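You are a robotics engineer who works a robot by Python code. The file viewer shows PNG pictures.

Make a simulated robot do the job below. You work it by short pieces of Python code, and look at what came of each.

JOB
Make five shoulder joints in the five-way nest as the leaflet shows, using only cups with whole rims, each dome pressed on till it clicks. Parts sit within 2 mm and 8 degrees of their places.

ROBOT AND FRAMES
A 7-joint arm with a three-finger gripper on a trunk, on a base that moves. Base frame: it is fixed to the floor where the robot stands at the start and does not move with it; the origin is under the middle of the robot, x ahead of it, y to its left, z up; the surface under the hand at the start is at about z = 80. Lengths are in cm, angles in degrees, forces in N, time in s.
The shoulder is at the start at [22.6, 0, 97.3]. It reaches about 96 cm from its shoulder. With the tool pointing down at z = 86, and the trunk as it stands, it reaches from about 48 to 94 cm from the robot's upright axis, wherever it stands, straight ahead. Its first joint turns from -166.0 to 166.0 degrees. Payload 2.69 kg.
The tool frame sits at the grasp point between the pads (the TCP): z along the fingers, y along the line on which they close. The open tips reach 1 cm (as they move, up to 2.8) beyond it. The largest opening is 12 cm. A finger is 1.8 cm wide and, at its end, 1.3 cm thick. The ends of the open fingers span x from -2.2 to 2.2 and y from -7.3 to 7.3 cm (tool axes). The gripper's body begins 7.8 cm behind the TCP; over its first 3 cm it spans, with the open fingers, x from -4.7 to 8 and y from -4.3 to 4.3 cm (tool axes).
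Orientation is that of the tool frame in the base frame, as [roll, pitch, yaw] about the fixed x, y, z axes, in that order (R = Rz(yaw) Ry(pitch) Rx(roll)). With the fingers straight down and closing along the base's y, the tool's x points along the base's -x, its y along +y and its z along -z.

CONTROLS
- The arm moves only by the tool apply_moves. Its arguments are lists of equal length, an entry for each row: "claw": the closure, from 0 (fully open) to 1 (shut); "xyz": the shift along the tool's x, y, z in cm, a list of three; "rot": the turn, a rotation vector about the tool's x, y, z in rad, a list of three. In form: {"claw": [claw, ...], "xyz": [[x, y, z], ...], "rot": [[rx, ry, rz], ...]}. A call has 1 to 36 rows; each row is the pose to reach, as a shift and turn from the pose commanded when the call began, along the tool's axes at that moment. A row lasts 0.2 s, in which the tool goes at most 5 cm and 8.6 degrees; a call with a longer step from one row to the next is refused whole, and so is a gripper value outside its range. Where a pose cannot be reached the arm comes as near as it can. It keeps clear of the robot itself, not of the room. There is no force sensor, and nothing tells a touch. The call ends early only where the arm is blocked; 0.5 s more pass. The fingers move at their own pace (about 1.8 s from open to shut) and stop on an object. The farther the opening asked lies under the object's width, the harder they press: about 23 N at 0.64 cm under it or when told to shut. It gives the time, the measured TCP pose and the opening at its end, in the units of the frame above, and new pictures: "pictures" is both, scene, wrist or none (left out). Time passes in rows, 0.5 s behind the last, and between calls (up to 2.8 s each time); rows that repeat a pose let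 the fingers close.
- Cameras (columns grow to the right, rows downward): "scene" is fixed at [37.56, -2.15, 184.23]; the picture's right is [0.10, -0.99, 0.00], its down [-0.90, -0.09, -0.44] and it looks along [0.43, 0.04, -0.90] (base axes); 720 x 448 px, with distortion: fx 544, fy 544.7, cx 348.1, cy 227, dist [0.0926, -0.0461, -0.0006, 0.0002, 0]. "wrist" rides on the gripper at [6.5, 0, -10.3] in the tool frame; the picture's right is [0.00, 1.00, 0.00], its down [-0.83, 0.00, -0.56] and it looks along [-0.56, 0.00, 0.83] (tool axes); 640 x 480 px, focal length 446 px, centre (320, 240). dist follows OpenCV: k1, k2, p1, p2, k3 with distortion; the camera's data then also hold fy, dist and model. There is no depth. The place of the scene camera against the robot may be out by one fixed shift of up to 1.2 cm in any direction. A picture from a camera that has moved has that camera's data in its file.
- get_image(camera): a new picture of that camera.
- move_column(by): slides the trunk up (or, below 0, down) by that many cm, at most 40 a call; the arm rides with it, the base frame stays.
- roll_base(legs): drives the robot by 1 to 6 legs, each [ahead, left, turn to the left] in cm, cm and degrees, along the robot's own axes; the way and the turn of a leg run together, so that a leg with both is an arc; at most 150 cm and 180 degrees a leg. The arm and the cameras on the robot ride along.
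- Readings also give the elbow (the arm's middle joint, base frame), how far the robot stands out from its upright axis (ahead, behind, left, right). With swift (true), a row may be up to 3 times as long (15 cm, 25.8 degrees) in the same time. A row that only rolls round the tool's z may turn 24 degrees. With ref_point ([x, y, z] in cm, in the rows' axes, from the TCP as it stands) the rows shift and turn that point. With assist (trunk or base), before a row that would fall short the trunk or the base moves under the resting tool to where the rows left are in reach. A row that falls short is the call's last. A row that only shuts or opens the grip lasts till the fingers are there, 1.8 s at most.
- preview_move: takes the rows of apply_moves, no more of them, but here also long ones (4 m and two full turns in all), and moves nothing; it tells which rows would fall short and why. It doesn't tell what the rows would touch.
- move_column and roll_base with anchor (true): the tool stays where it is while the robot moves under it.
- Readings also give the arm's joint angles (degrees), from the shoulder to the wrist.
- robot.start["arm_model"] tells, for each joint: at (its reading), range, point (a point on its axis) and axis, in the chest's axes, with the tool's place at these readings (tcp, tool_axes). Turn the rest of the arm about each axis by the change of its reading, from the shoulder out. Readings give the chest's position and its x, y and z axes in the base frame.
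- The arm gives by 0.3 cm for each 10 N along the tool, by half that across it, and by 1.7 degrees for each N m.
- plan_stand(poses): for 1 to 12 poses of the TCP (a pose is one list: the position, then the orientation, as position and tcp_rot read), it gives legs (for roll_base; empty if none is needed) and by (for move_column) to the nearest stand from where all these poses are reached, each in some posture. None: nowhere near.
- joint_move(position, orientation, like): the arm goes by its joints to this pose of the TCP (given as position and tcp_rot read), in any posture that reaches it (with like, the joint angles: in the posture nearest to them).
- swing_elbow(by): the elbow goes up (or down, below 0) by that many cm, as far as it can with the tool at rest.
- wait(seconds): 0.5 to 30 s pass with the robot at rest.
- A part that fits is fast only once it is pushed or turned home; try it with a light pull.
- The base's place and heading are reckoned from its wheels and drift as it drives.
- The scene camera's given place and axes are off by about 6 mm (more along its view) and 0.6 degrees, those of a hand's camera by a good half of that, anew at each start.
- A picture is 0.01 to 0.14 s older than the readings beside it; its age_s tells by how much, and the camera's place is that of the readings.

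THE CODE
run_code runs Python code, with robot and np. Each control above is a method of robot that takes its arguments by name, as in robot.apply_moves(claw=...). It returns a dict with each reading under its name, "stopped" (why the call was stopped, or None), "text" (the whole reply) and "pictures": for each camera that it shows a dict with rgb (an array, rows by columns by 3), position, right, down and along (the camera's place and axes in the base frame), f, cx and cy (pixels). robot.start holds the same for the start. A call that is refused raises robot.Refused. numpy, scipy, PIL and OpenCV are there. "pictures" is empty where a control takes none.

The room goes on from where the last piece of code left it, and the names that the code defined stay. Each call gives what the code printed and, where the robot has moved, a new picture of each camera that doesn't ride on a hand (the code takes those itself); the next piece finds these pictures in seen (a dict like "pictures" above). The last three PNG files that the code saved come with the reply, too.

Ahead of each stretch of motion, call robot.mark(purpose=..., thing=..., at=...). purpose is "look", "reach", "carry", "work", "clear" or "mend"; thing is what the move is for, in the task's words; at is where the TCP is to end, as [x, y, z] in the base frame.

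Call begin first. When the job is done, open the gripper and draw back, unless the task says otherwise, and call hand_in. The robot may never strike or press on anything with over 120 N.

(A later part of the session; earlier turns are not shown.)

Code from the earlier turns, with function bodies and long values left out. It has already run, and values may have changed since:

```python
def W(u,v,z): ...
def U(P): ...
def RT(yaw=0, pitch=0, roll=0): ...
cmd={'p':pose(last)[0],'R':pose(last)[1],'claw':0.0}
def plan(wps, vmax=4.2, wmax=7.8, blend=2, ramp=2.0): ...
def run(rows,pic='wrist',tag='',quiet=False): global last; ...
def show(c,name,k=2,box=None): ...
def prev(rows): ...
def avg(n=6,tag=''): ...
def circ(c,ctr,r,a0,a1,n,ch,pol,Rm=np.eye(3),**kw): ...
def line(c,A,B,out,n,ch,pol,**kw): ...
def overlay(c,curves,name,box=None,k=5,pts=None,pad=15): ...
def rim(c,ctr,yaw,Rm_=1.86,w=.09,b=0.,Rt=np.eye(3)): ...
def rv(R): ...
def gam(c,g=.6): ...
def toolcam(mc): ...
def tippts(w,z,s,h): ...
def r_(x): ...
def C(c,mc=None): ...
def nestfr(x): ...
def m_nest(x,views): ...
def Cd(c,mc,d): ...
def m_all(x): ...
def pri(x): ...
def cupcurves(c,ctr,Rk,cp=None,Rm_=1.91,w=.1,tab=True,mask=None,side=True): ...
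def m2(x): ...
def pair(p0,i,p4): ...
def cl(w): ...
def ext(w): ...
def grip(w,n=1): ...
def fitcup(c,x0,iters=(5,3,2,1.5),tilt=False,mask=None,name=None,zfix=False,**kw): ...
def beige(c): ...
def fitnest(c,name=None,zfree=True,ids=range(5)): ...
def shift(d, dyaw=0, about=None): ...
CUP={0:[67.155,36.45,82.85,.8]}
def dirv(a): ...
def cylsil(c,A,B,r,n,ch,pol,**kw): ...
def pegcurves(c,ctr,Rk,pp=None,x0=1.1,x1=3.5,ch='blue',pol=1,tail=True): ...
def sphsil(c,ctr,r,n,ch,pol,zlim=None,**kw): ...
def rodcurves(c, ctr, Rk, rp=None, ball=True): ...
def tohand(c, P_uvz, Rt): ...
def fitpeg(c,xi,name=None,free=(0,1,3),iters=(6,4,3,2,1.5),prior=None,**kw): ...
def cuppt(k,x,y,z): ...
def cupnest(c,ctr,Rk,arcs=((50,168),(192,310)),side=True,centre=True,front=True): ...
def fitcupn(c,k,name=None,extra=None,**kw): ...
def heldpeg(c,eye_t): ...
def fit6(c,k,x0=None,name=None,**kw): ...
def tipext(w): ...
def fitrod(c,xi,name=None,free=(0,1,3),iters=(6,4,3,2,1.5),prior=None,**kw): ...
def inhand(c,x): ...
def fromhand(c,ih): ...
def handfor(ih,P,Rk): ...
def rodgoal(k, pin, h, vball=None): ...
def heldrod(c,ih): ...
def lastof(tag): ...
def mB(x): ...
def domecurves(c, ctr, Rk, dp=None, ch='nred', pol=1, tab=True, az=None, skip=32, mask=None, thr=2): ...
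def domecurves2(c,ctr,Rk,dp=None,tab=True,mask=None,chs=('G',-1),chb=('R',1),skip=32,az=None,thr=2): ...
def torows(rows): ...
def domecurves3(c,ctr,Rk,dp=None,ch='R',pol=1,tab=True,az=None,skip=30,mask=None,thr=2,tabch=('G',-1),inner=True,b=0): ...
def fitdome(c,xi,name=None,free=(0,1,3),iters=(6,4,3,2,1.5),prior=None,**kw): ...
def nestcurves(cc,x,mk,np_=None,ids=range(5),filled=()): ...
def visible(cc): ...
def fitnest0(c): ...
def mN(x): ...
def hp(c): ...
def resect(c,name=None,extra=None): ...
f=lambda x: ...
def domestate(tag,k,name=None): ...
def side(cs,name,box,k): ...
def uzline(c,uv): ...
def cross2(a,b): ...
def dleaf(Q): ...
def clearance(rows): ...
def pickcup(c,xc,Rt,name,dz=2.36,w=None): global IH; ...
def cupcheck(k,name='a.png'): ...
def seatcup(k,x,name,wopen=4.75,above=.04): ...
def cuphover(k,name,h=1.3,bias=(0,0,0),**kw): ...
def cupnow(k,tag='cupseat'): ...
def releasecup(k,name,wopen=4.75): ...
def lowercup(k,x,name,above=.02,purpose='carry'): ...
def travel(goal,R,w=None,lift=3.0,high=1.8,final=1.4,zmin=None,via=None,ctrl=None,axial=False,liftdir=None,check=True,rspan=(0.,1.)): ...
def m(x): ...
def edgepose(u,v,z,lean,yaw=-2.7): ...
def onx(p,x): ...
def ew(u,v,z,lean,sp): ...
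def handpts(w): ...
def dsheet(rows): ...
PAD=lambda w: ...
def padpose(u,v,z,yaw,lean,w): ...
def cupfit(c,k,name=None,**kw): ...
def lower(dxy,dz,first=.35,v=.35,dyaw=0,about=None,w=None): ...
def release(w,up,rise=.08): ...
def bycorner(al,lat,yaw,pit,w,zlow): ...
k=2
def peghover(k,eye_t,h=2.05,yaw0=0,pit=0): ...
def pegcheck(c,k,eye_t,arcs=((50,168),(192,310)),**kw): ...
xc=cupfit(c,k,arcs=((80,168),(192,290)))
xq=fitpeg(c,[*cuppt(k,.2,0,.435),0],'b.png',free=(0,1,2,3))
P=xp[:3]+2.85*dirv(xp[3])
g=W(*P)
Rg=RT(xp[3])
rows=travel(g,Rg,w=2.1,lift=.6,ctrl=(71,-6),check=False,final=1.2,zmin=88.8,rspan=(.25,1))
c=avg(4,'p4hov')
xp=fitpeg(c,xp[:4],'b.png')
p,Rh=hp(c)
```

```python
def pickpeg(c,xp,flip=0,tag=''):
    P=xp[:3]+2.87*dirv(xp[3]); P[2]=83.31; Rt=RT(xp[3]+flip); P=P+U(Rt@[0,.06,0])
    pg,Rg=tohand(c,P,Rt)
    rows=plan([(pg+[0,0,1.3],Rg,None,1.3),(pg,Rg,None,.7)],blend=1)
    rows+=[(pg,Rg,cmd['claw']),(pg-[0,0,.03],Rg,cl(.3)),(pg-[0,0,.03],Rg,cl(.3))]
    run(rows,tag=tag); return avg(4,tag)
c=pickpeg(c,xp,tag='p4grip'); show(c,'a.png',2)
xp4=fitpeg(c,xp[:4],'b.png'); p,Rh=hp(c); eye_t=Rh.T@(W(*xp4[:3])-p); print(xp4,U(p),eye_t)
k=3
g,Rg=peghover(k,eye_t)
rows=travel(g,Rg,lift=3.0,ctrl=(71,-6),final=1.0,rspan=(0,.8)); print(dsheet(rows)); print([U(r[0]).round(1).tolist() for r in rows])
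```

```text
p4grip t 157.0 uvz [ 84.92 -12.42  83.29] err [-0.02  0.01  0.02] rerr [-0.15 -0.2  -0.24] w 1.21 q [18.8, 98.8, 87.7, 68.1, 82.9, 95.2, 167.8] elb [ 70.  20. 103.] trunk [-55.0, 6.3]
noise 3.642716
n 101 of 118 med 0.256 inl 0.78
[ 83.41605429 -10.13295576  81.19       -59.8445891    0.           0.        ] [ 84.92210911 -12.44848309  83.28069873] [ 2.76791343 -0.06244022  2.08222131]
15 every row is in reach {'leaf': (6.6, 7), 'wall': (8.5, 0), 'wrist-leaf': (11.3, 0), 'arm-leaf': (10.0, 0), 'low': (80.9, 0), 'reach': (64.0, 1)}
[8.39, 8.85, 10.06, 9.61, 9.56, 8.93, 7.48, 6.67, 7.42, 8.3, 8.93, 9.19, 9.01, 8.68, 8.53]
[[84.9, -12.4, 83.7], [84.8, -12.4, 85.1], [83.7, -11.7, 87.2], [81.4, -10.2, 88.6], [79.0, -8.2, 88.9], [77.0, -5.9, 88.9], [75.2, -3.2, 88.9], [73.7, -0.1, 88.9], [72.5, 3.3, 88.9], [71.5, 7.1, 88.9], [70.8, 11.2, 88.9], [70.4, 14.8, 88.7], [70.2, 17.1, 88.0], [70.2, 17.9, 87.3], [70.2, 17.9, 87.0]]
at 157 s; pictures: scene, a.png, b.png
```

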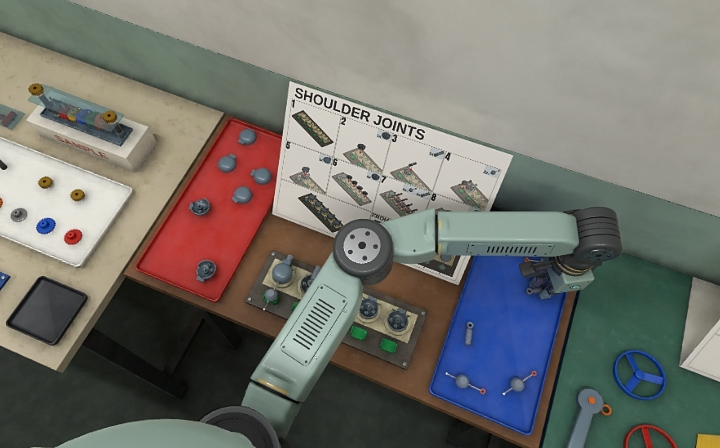

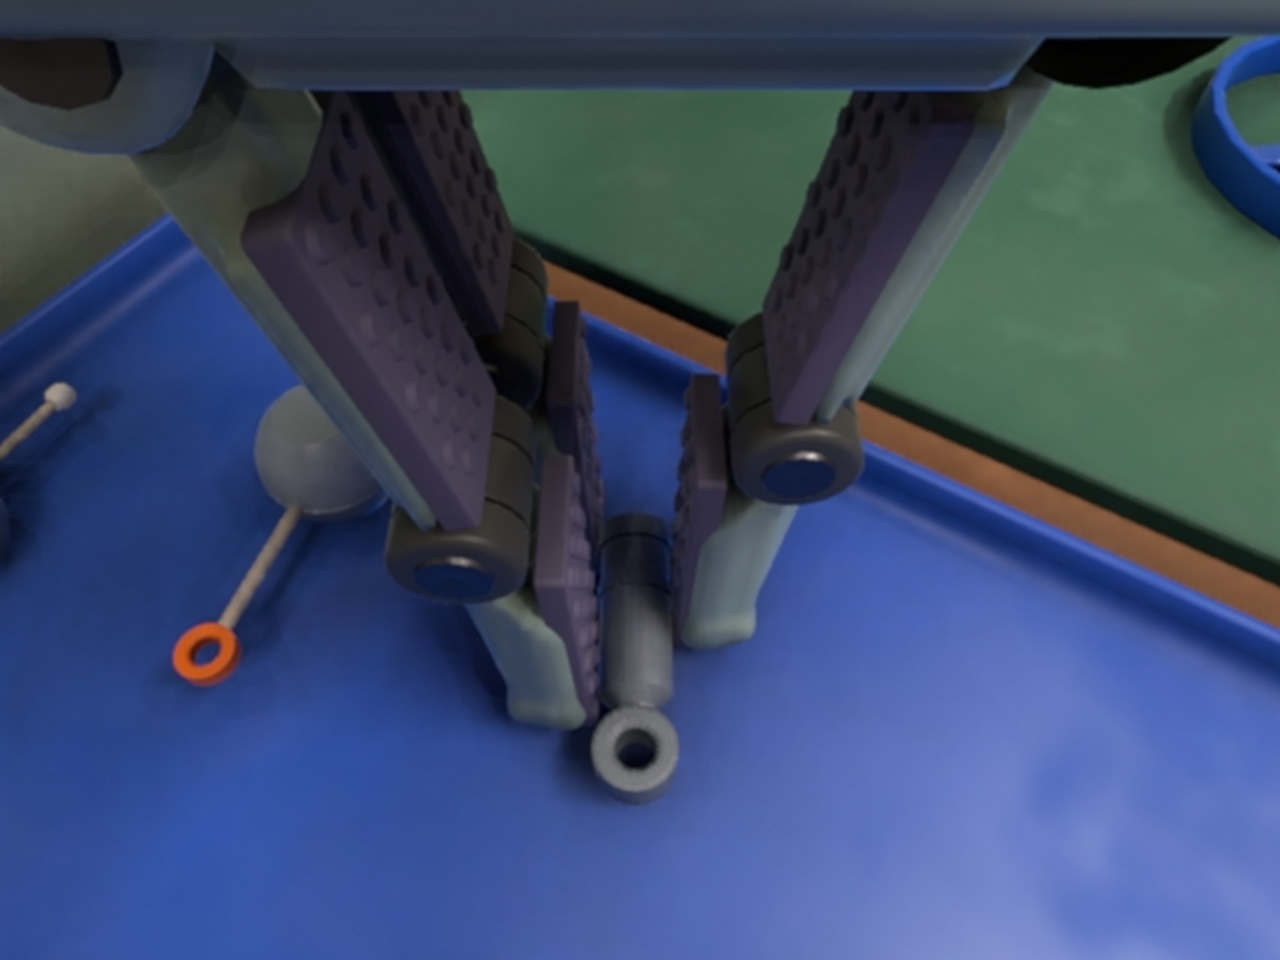

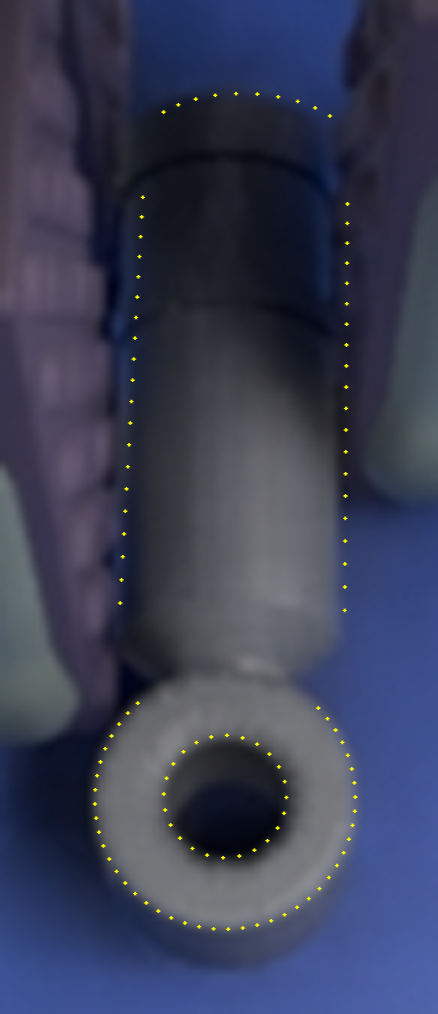

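```python
robot.mark(purpose='carry',thing='peg',at=[float(x) for x in g+[0,0,-1.1]])
run(rows,tag='p4hov2'); c=avg(4,'p4hov2'); show(c,'a.png',2)
xc,dd=pegcheck(c,k,eye_t); print('hp-cmd',U(hp(c)[0]-cmd['p']).round(3))
```

```text
p4hov2 t 160.6 uvz [70.12 17.75 87.03] err [-0.05 -0.19  0.06] rerr [ 0.2  -0.    0.14] w 1.21 q [-37.4, 102.5, 73.9, 125.7, 70.5, 95.6, 106.2] elb [ 57.  51. 106.] trunk [-55.0, 6.3]
noise 3.0724523
n 225 of 424 med 0.157 inl 0.88
resect [-0.016  0.028  0.032 -0.107 -0.092  0.001] sd [0.007 0.003 0.004 0.02  0.065 0.011]
n 107 of 108 med 0.107 inl 0.97
cup [67.261 17.853 -0.431] vs stored [ 0.066 -0.029  0.047]
n 59 of 68 med 0.135 inl 0.85
eye moved in hand [0.002 0.    0.   ]
eye [67.376 17.819 84.942] -0.24 pin-eye [ 0.085  0.033 -2.102]
hp-cmd [-0.023 -0.07   0.056]
at 161 s; pictures: scene, a.png, b.png
```

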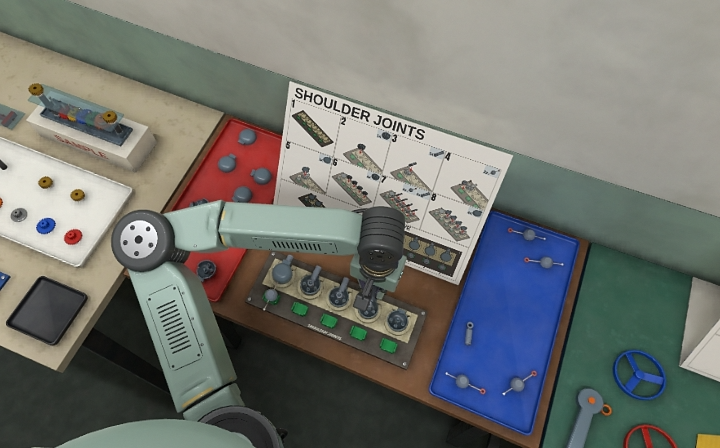

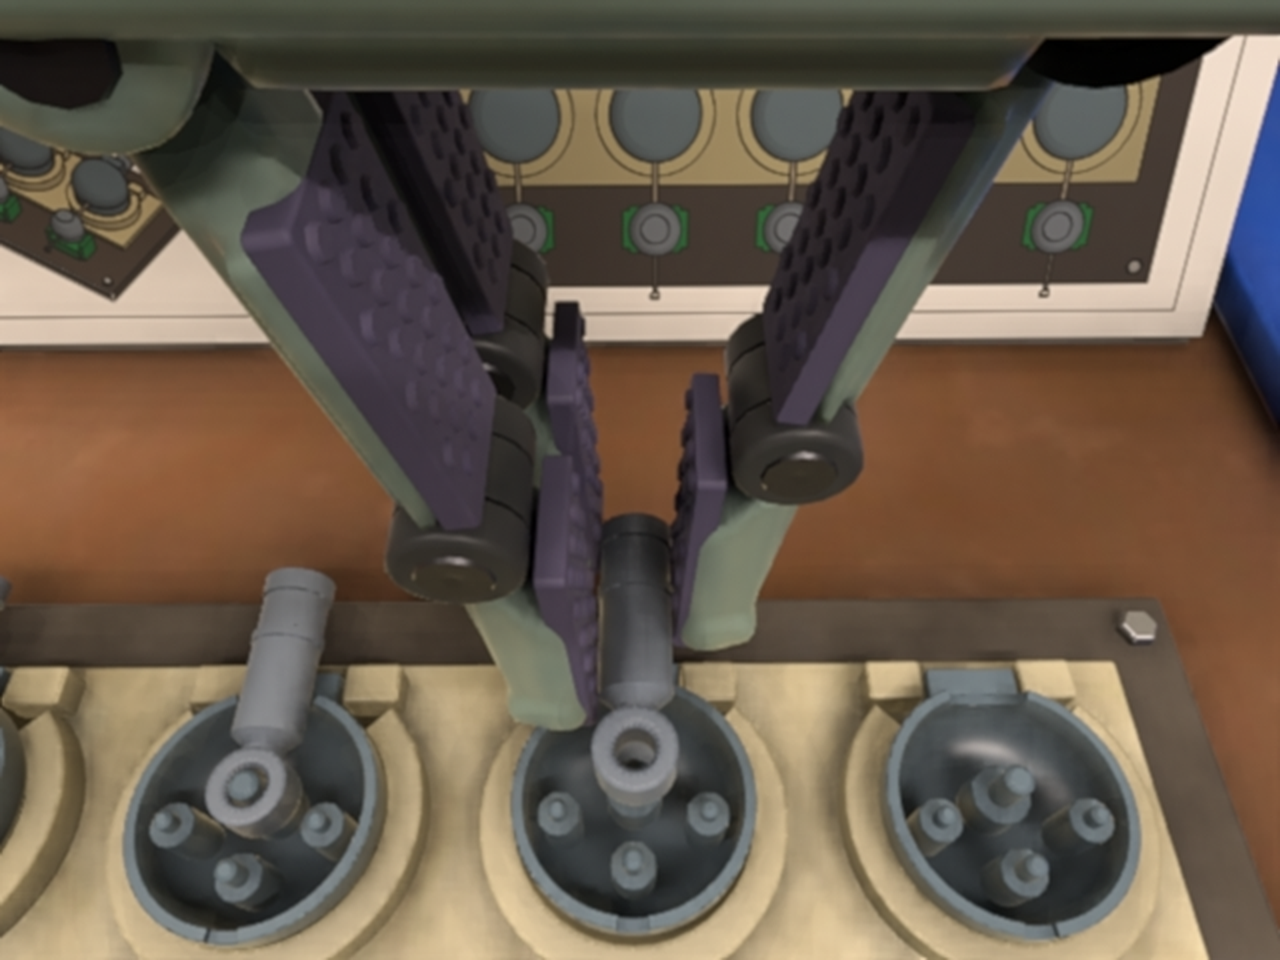

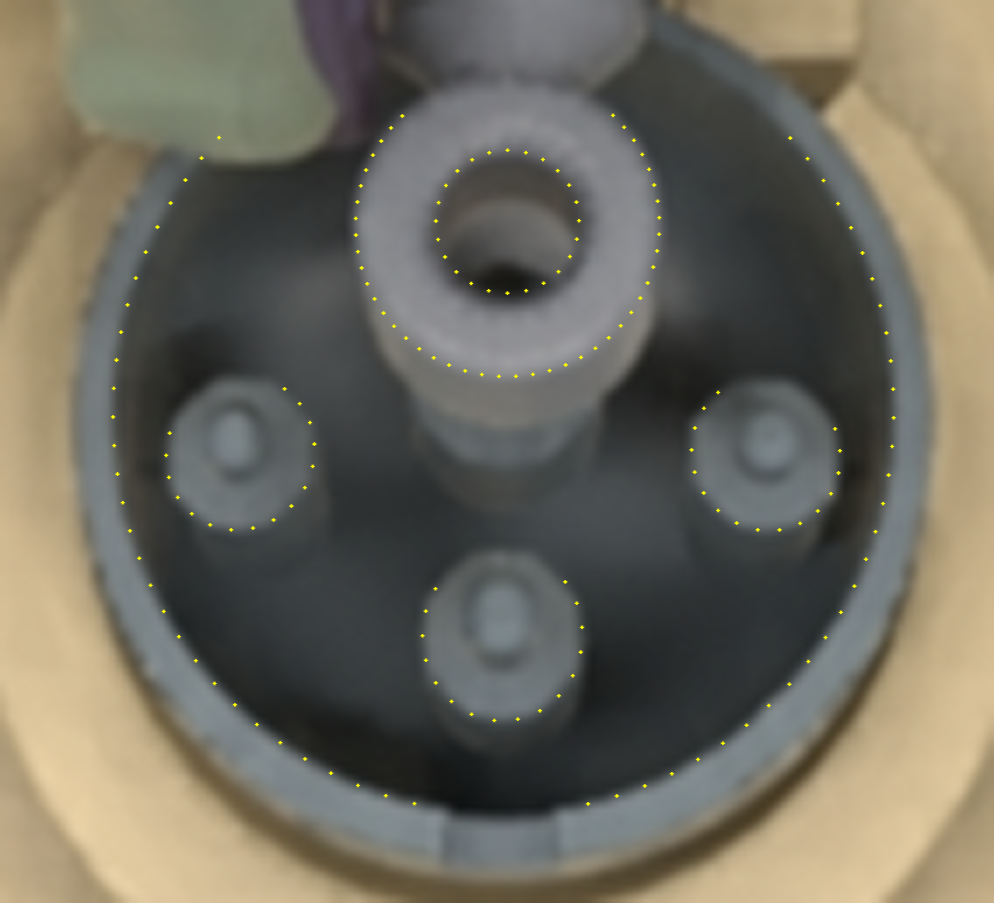

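```python
CUP[k]=list(xc)
def corr(c,dd,mean=(0,-.02,-.02),f=.7): return dd+f*(U(hp(c)[0]-cmd['p'])-np.array(mean))
de=corr(c,dd); rows=lower(de[:2],de[2]+.95)
run(rows,tag='p4set'); c=avg(4,'p4set'); show(c,'a.png',2)
xc,dd=pegcheck(c,k,eye_t,arcs=((80,168),(192,290))); print('hp-cmd',U(hp(c)[0]-cmd['p']).round(3))
```

```text
p4set t 161.7 uvz [70.09 17.83 85.98] err [-0.14 -0.1   0.11] rerr [ 0.2  -0.    0.14] w 1.21 q [-37.4, 101.8, 75.3, 126.3, 71.8, 94.8, 106.0] elb [ 57.  51. 105.] trunk [-55.0, 6.3]
noise 1.3729554
n 195 of 324 med 0.176 inl 0.9
resect [ 0.023 -0.044  0.029 -0.098 -0.121 -0.141] sd [0.006 0.003 0.004 0.024 0.068 0.015]
n 108 of 108 med 0.131 inl 0.97
cup [67.247 17.841 -0.478] vs stored [-0.014 -0.013 -0.047]
n 59 of 68 med 0.141 inl 0.9
eye moved in hand [0.005 0.    0.   ]
eye [67.441 17.797 83.854] -0.24 pin-eye [ 0.007  0.042 -1.014]
hp-cmd [-0.029 -0.09   0.065]
at 162 s; pictures: scene, a.png, b.png
```

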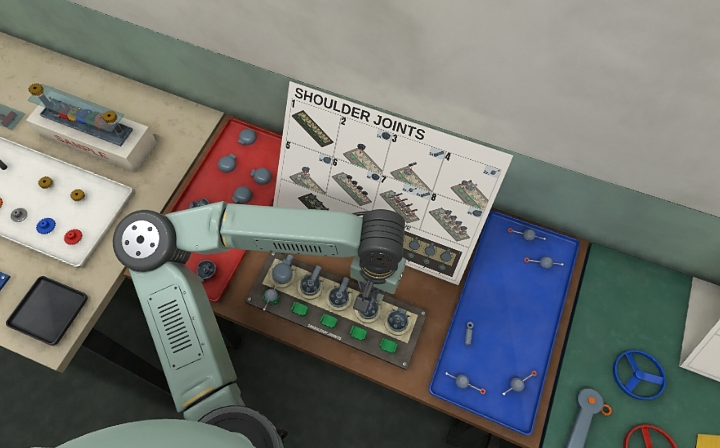

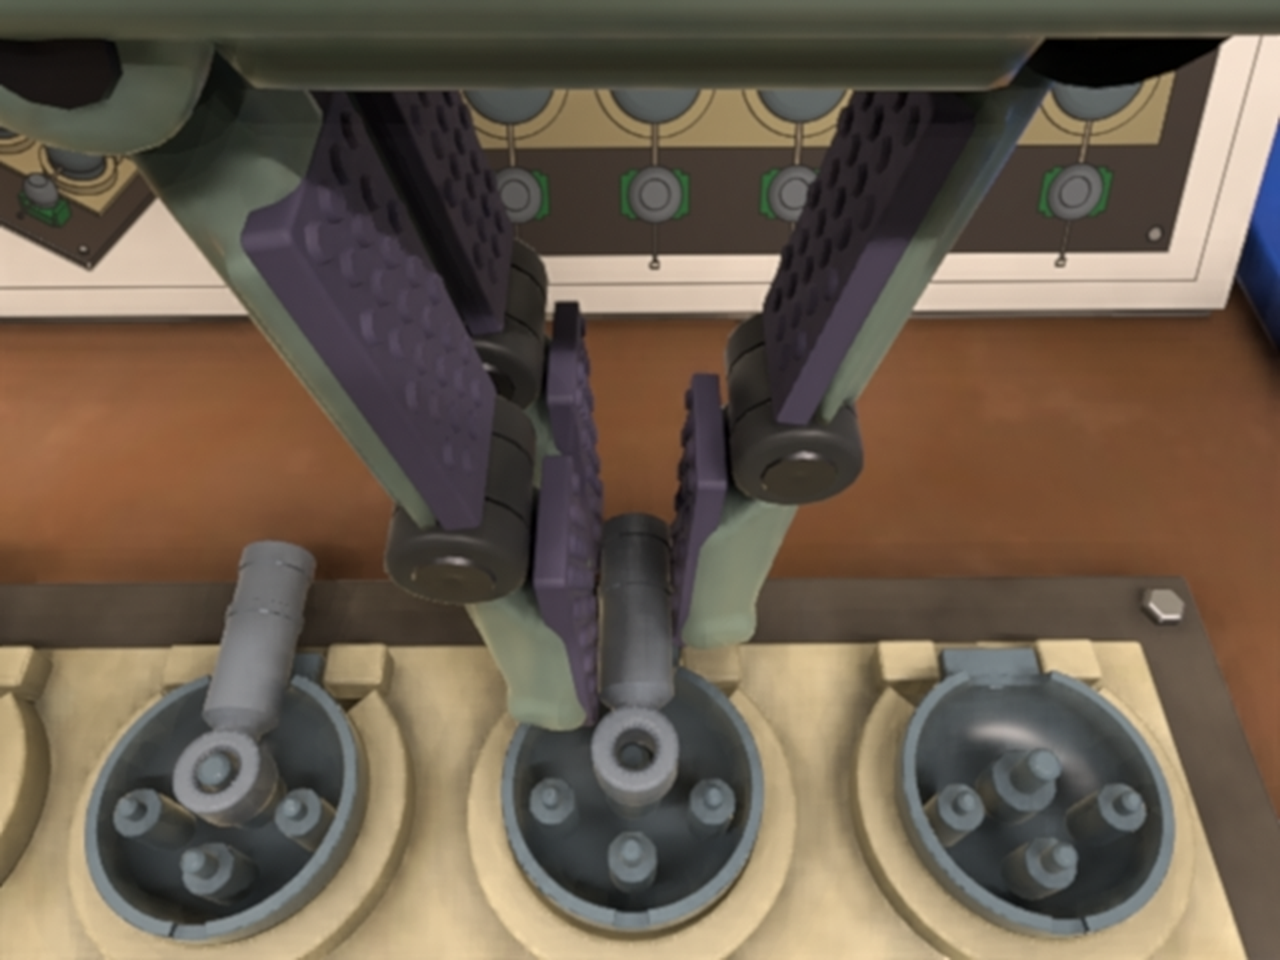

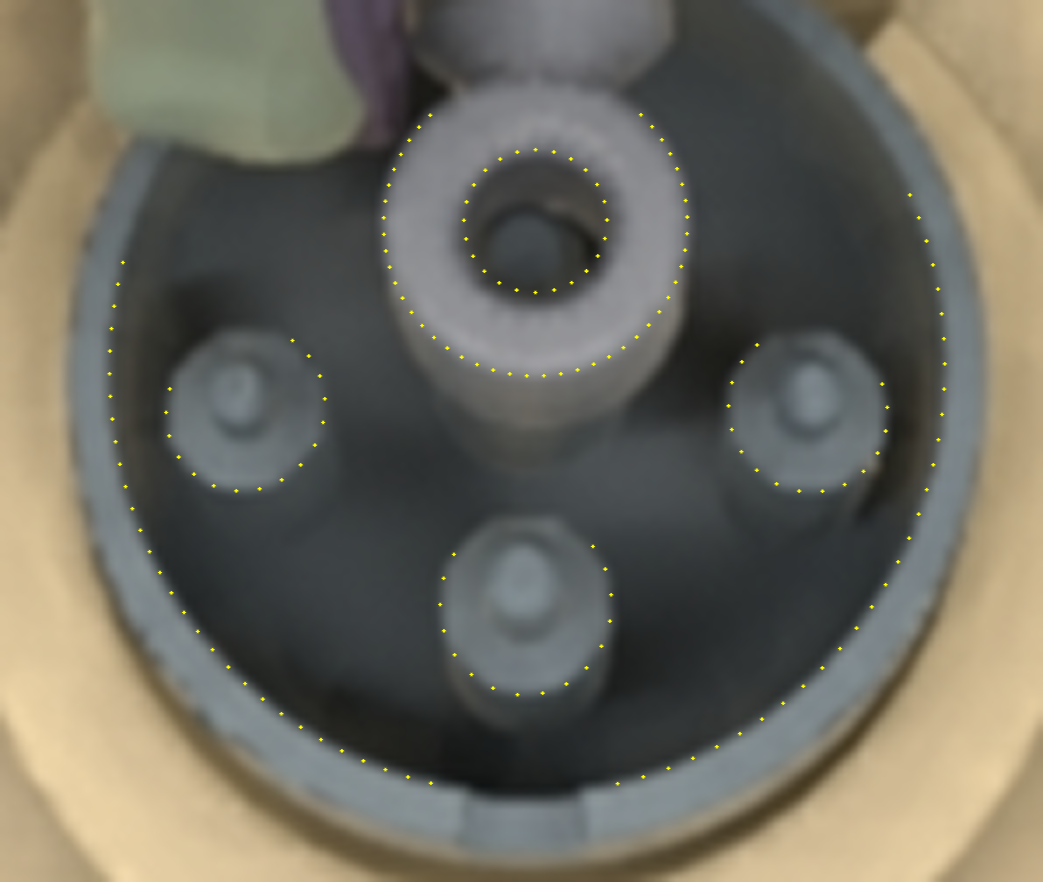

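```python
rows=release(1.7,2.2,rise=-.03)
robot.mark(purpose='clear',thing='peg',at=[float(x) for x in rows[-1][0]])
run(rows,tag='p4rel'); c=avg(4,'p4rel'); show(c,'a.png',2)
resect(c); xc=cupfit(c,k,arcs=((80,168),(192,290))); CUP[k]=list(xc)
xq=fitpeg(c,[*cuppt(k,.2,0,.435),0],'b.png',free=(0,1,2,3)); print(xq-np.r_[cuppt(k,.2,0,0),0,0,0])
xp=np.array([72.3,-1.39,81.19,191.1]); P=xp[:3]+2.85*dirv(xp[3]); P[2]=86.0
g=W(*P); Rg=RT(xp[3])
rows=travel(g,Rg,w=2.2,lift=.4,check=False,final=1.2,zmin=88.8,via=RT(95,2)); print(dsheet(rows)); print([U(r[0]).round(1).tolist() for r in rows])
```

```text
p4rel t 163.4 uvz [70.34 17.88 87.97] err [ 0.11 -0.05 -0.07] rerr [ 0.1  -0.1  -0.06] w 1.7 q [-37.4, 103.0, 72.7, 125.0, 69.5, 96.2, 106.5] elb [ 57.  51. 106.] trunk [-55.0, 6.3]
noise 2.8496275
n 222 of 424 med 0.182 inl 0.91
resect [ 0.008 -0.049 -0.06   0.007 -0.044 -0.059] sd [0.008 0.004 0.004 0.024 0.061 0.015]
n 108 of 108 med 0.082 inl 1.0
cup [67.25  17.84  -0.414] vs stored [-0.011 -0.013  0.018]
n 55 of 118 med 0.091 inl 0.87
[ 0.06977222 -0.02500179  0.28919392  1.77838561  0.          0.        ]
28 every row is in reach {'leaf': (9.0, 0), 'wall': (21.0, 22), 'wrist-leaf': (17.7, 27), 'arm-leaf': (19.3, 27), 'low': (82.9, 27), 'reach': (46.2, 25)}
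[9.07, 9.4, 9.79, 10.18, 10.2, 10.07, 9.96, 9.89, 9.84, 9.84, 9.88, 9.95, 10.01, 9.95, 9.92, 9.94, 9.99, 10.08, 10.21, 10.37, 10.57, 10.46, 10.28, 10.24, 10.09, 9.71, 9.35, 9.19]
[[70.2, 17.8, 88.3], [70.2, 17.1, 88.6], [70.2, 16.1, 89.0], [70.1, 15.1, 89.2], [70.1, 14.2, 89.4], [70.1, 13.4, 89.4], [70.0, 12.7, 89.4], [70.0, 12.0, 89.4], [70.0, 11.3, 89.4], [70.0, 10.5, 89.4], [69.9, 9.8, 89.4], [69.9, 9.1, 89.4], [69.9, 8.4, 89.4], [69.9, 7.7, 89.4], [69.8, 6.9, 89.4], [69.8, 6.2, 89.4], [69.8, 5.5, 89.4], [69.7, 4.8, 89.4], [69.7, 4.1, 89.4], [69.7, 3.4, 89.4], [69.7, 2.6, 89.4], [69.6, 1.9, 89.4], [69.6, 1.2, 89.4], [69.6, 0.5, 89.4], [69.6, -0.6, 88.6], [69.5, -1.6, 87.3], [69.5, -1.9, 86.3], [69.5, -1.9, 86.0]]
at 163 s; pictures: scene, a.png, b.png
```

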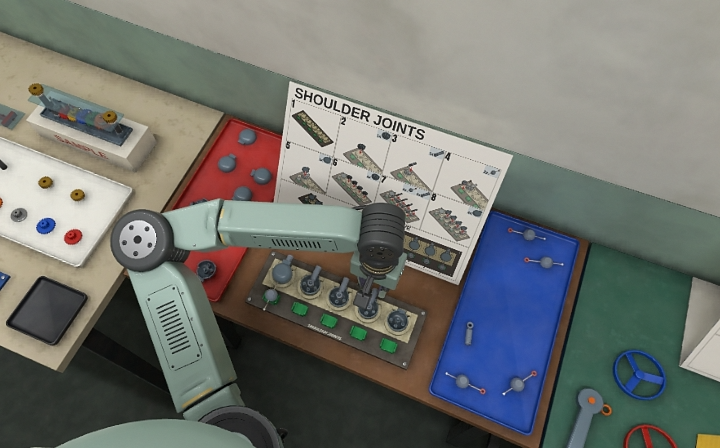

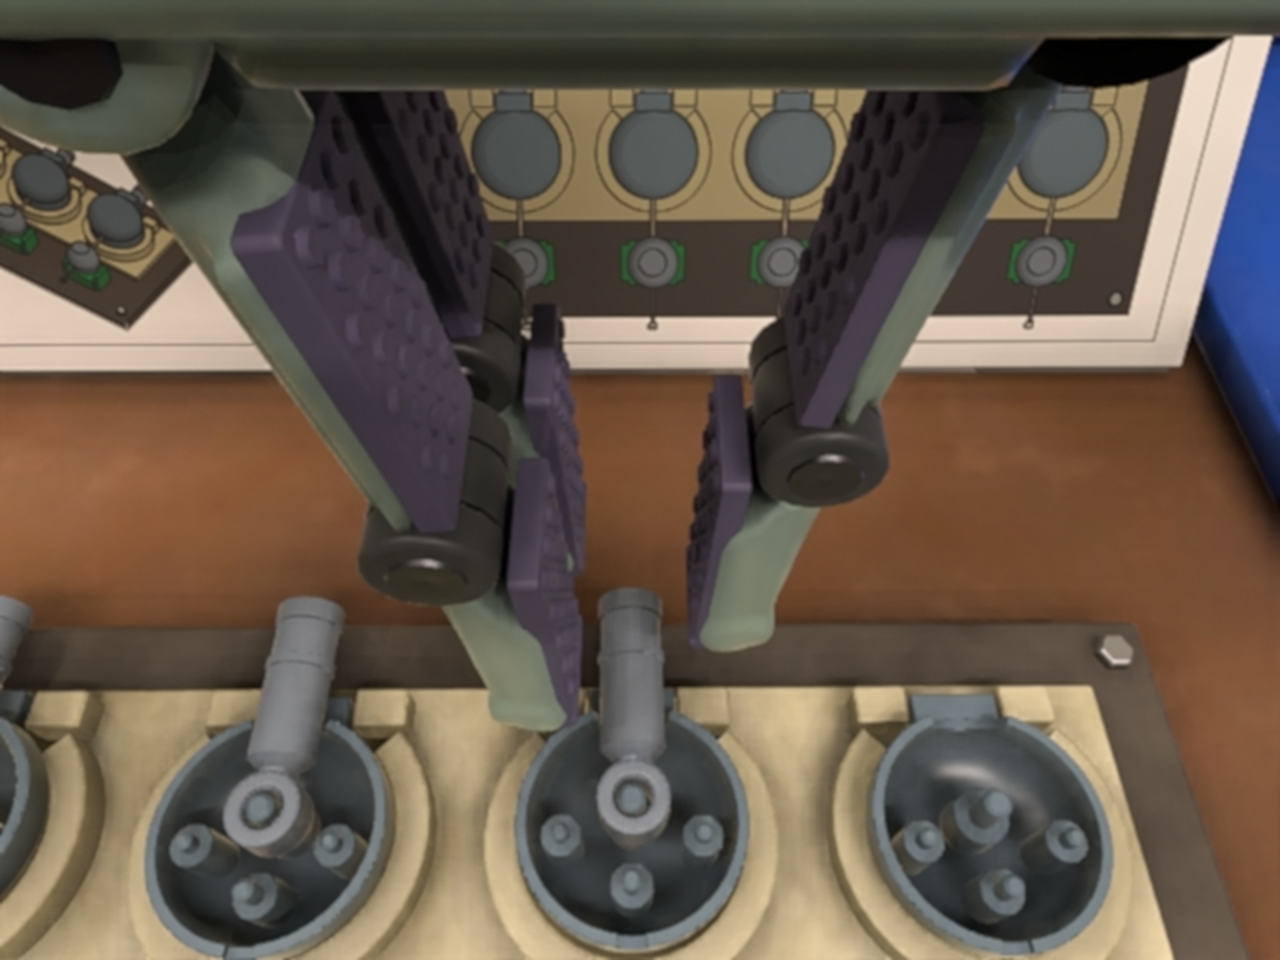

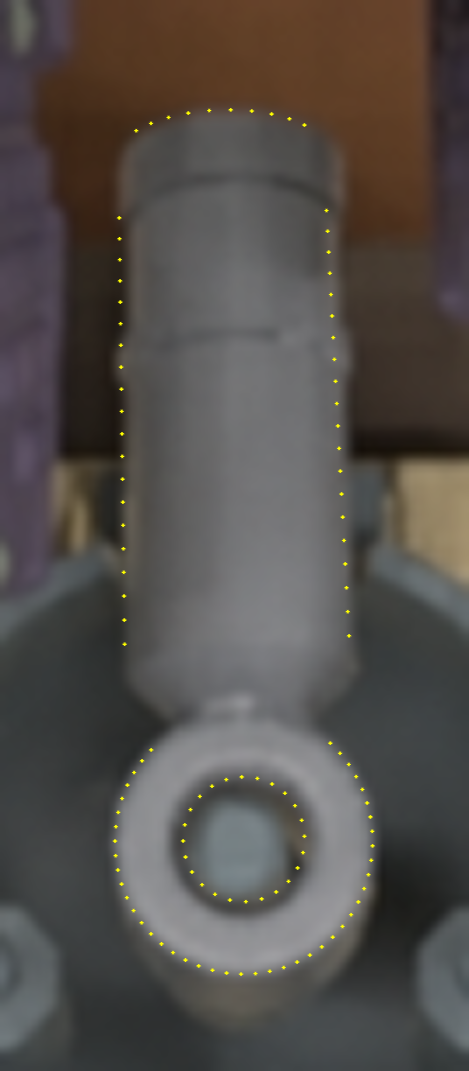

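```python
robot.mark(purpose='reach',thing='peg',at=[float(x) for x in g-[0,0,2.73]])
run(rows,tag='p1hov'); c=avg(4,'p1hov'); show(c,'a.png',2)
xp=fitpeg(c,xp[:4],'b.png',iters=(9,6,4,3,2,1.5)); p,Rh=hp(c); print(xp.round(3),U(p).round(3),Rh.T@(W(*xp[:3])-p))
```

```text
p1hov t 169.4 uvz [69.48 -2.04 86.13] err [-0.02 -0.11  0.13] rerr [-0.12  0.08  0.  ] w 2.09 q [-4.5, 106.9, 82.5, 112.1, 71.5, 90.3, -103.0] elb [ 68.  34. 108.] trunk [-55.0, 6.3]
noise 1.6303858
n 118 of 118 med 0.396 inl 0.69
[ 72.313  -1.277  81.19  191.275   0.      0.   ] [69.528 -2.008 86.025] [ 2.88117628 -0.17279507  4.8308133 ]
at 169 s; pictures: scene, a.png, b.png
```

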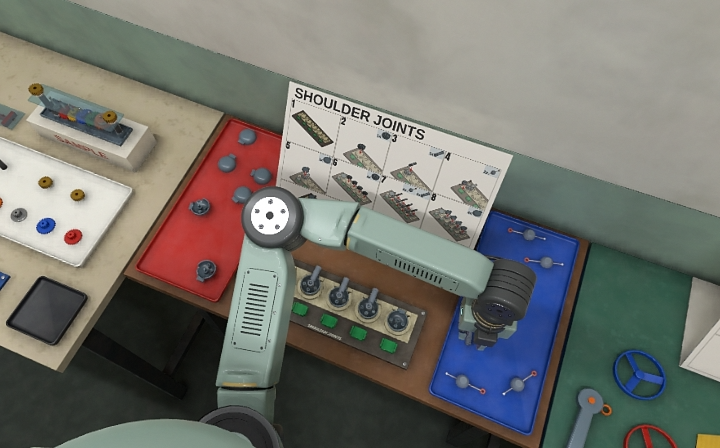

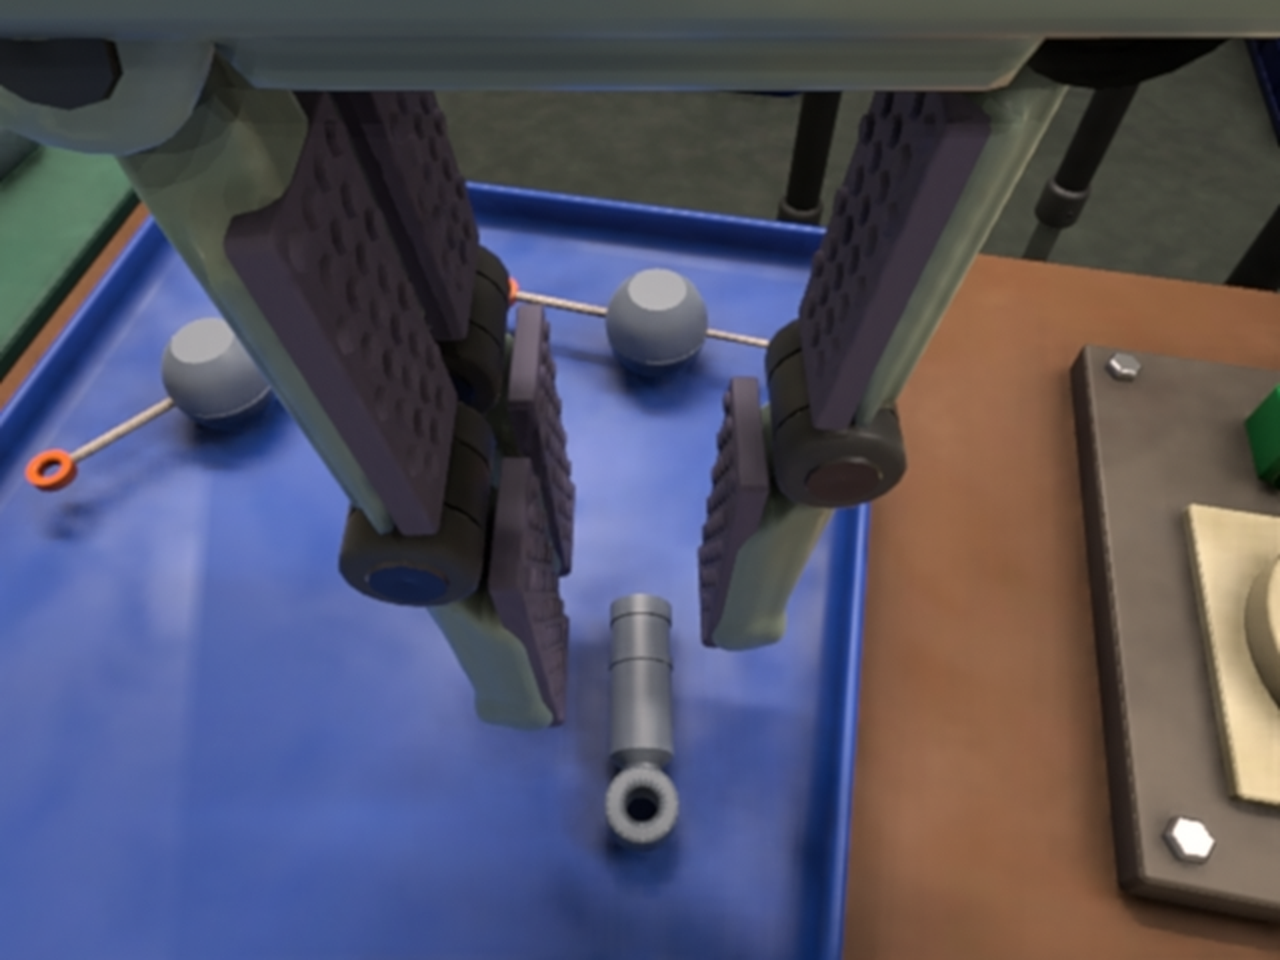

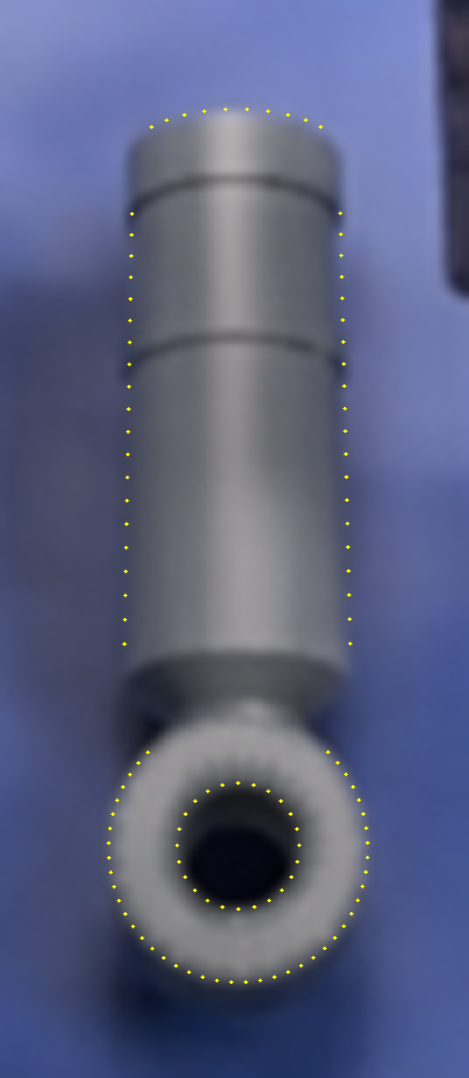

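```python
xr1=fitrod(c,[61.5,-3.1,82.52,-93],iters=(10,6,4,3,2,1.5)); xr2=fitrod(c,[64.9,-12.4,82.52,-35],iters=(10,6,4,3,2,1.5)); print(xr1.round(2),xr2.round(2))
c=pickpeg(c,xp,tag='p1grip'); show(c,'a.png',2)
xp4=fitpeg(c,xp[:4],'b.png'); p,Rh=hp(c); eye_t=Rh.T@(W(*xp4[:3])-p); print(xp4,U(p),eye_t)
k=4
g,Rg=peghover(k,eye_t)
rows=travel(g,Rg,lift=3.0,final=1.0,via=RT(95)); print(dsheet(rows)); print([U(r[0]).round(1).tolist() for r in rows])
```

```text
n 101 of 152 med 0.197 inl 0.75
n 130 of 152 med 0.2 inl 0.9
[ 61.61  -3.03  82.52 -93.82   0.     0.  ] [ 65.02 -12.34  82.52 -35.82   0.     0.  ]
p1grip t 171.4 uvz [69.32 -1.99 83.4 ] err [-0.17 -0.16  0.14] rerr [-0.16  0.14  0.03] w 1.2 q [-4.6, 105.3, 85.3, 113.6, 74.1, 88.0, -103.6] elb [ 67.  34. 107.] trunk [-55.0, 6.3]
noise 4.672438
n 101 of 118 med 0.226 inl 0.76
[ 72.30599554  -1.33894726  81.19       189.78409242   0.           0.        ] [69.42805877 -1.94191546 83.31634511] [ 2.94162954 -0.03948375  2.12430952]
30 every row is in reach {'leaf': (8.0, 0), 'wall': (21.1, 5), 'wrist-leaf': (16.5, 0), 'arm-leaf': (18.1, 0), 'low': (80.8, 0), 'reach': (45.9, 2)}
[8.07, 8.68, 9.19, 9.35, 9.56, 9.92, 10.42, 10.6, 10.6, 10.52, 10.46, 10.43, 10.42, 10.44, 10.48, 10.54, 10.46, 10.36, 10.29, 10.24, 10.22, 10.23, 10.22, 10.04, 9.89, 9.68, 9.35, 8.95, 8.6, 8.45]
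[[69.5, -1.8, 83.7], [69.5, -1.8, 85.0], [69.5, -1.6, 86.2], [69.5, -1.0, 86.9], [69.6, -0.4, 87.4], [69.6, 0.3, 87.9], [69.6, 0.9, 88.4], [69.7, 1.5, 88.8], [69.7, 2.0, 88.9], [69.7, 2.5, 88.9], [69.8, 2.9, 88.9], [69.8, 3.4, 88.9], [69.8, 3.9, 88.9], [69.8, 4.3, 88.9], [69.9, 4.8, 88.9], [69.9, 5.2, 88.9], [69.9, 5.7, 88.9], [70.0, 6.1, 88.9], [70.0, 6.6, 88.9], [70.0, 7.0, 88.9], [70.0, 7.5, 88.9], [70.1, 8.0, 88.9], [70.1, 8.4, 88.9], [70.1, 8.9, 88.9], [70.1, 9.3, 88.9], [70.2, 9.9, 88.8], [70.2, 10.7, 88.5], [70.3, 11.5, 87.9], [70.3, 11.8, 87.3], [70.3, 11.8, 87.0]]
at 171 s; pictures: scene, a.png, b.png
```

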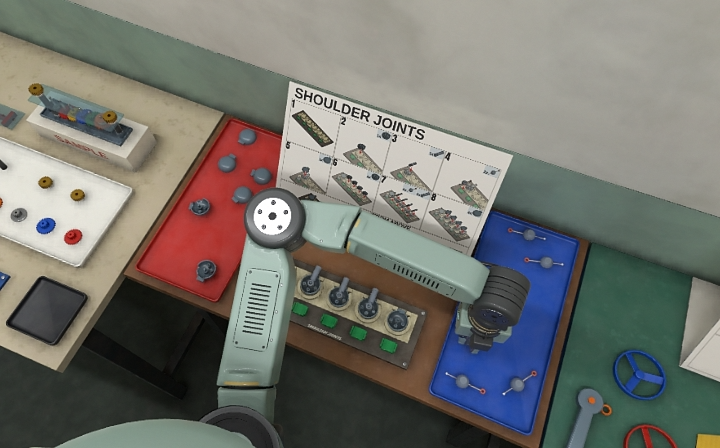

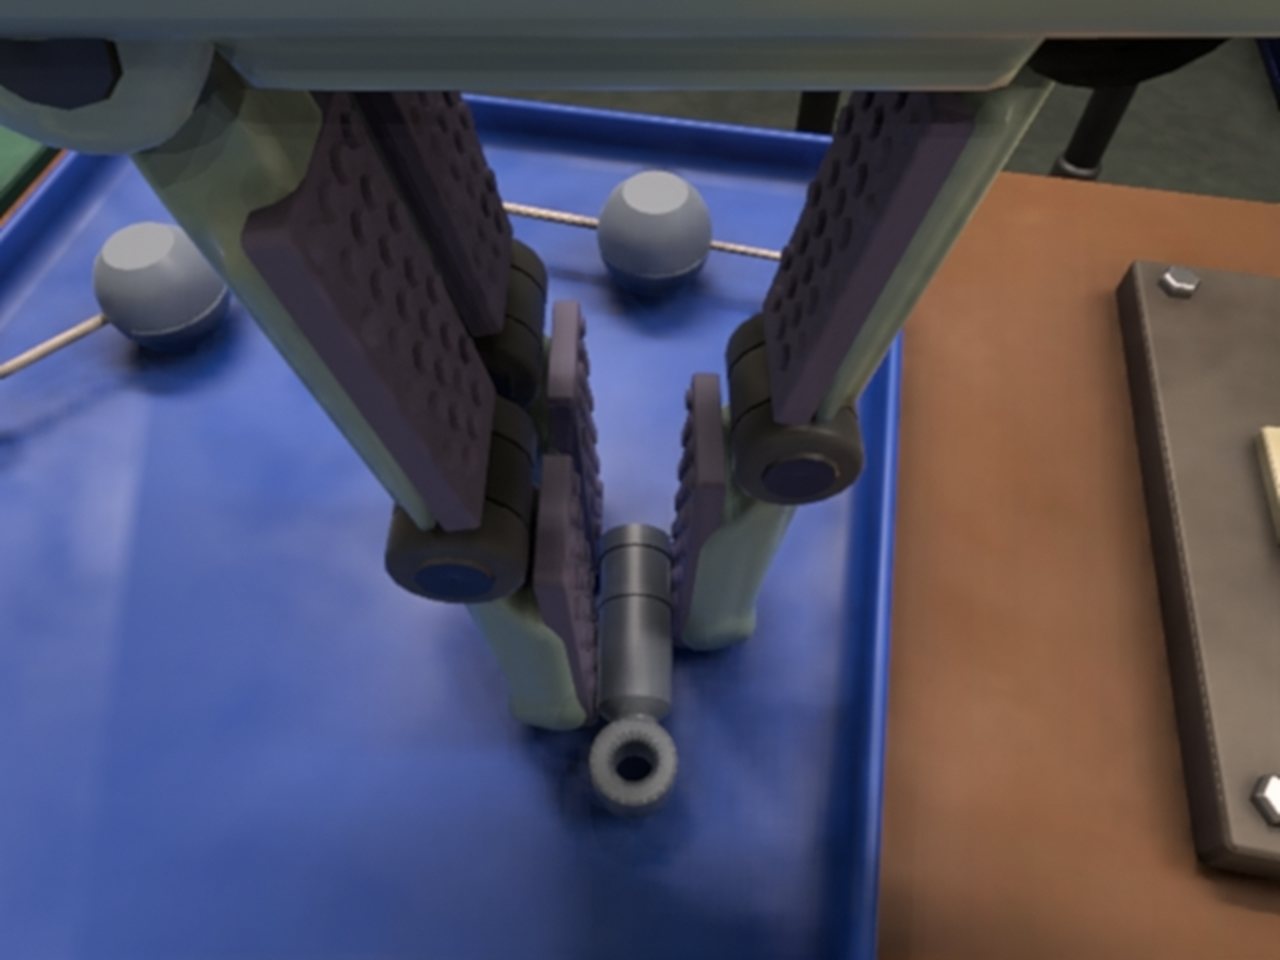

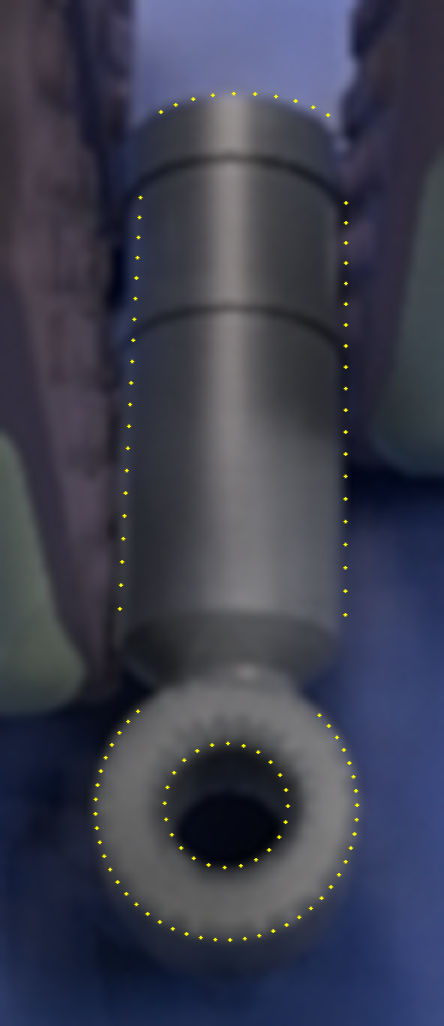

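```python
robot.mark(purpose='carry',thing='peg',at=[float(x) for x in g+[0,0,-1.1]])
run(rows,tag='p1hov2'); c=avg(4,'p1hov2'); show(c,'a.png',2)
xc,dd=pegcheck(c,k,eye_t); print('hp-cmd',U(hp(c)[0]-cmd['p']).round(3))
```

```text
p1hov2 t 177.7 uvz [70.18 11.63 87.11] err [-0.1  -0.14  0.1 ] rerr [ 0.2   0.2  -0.04] w 1.2 q [-26.4, 101.5, 74.1, 122.5, 71.6, 97.1, 98.5] elb [ 62.  46. 105.] trunk [-55.0, 6.3]
noise 5.170513
n 159 of 324 med 0.153 inl 0.91
resect [-0.002  0.006  0.096 -0.096 -0.091 -0.165] sd [0.009 0.004 0.006 0.043 0.087 0.021]
n 108 of 108 med 0.091 inl 0.98
cup [67.119 11.743 -0.398] vs stored [-0.019  0.     0.13 ]
n 59 of 68 med 0.166 inl 0.88
eye moved in hand [-0.007 -0.011  0.   ]
eye [67.246 11.716 85.032] -0.35 pin-eye [ 0.074  0.026 -2.192]
hp-cmd [-0.08  -0.022  0.135]
at 178 s; pictures: scene, a.png, b.png
```

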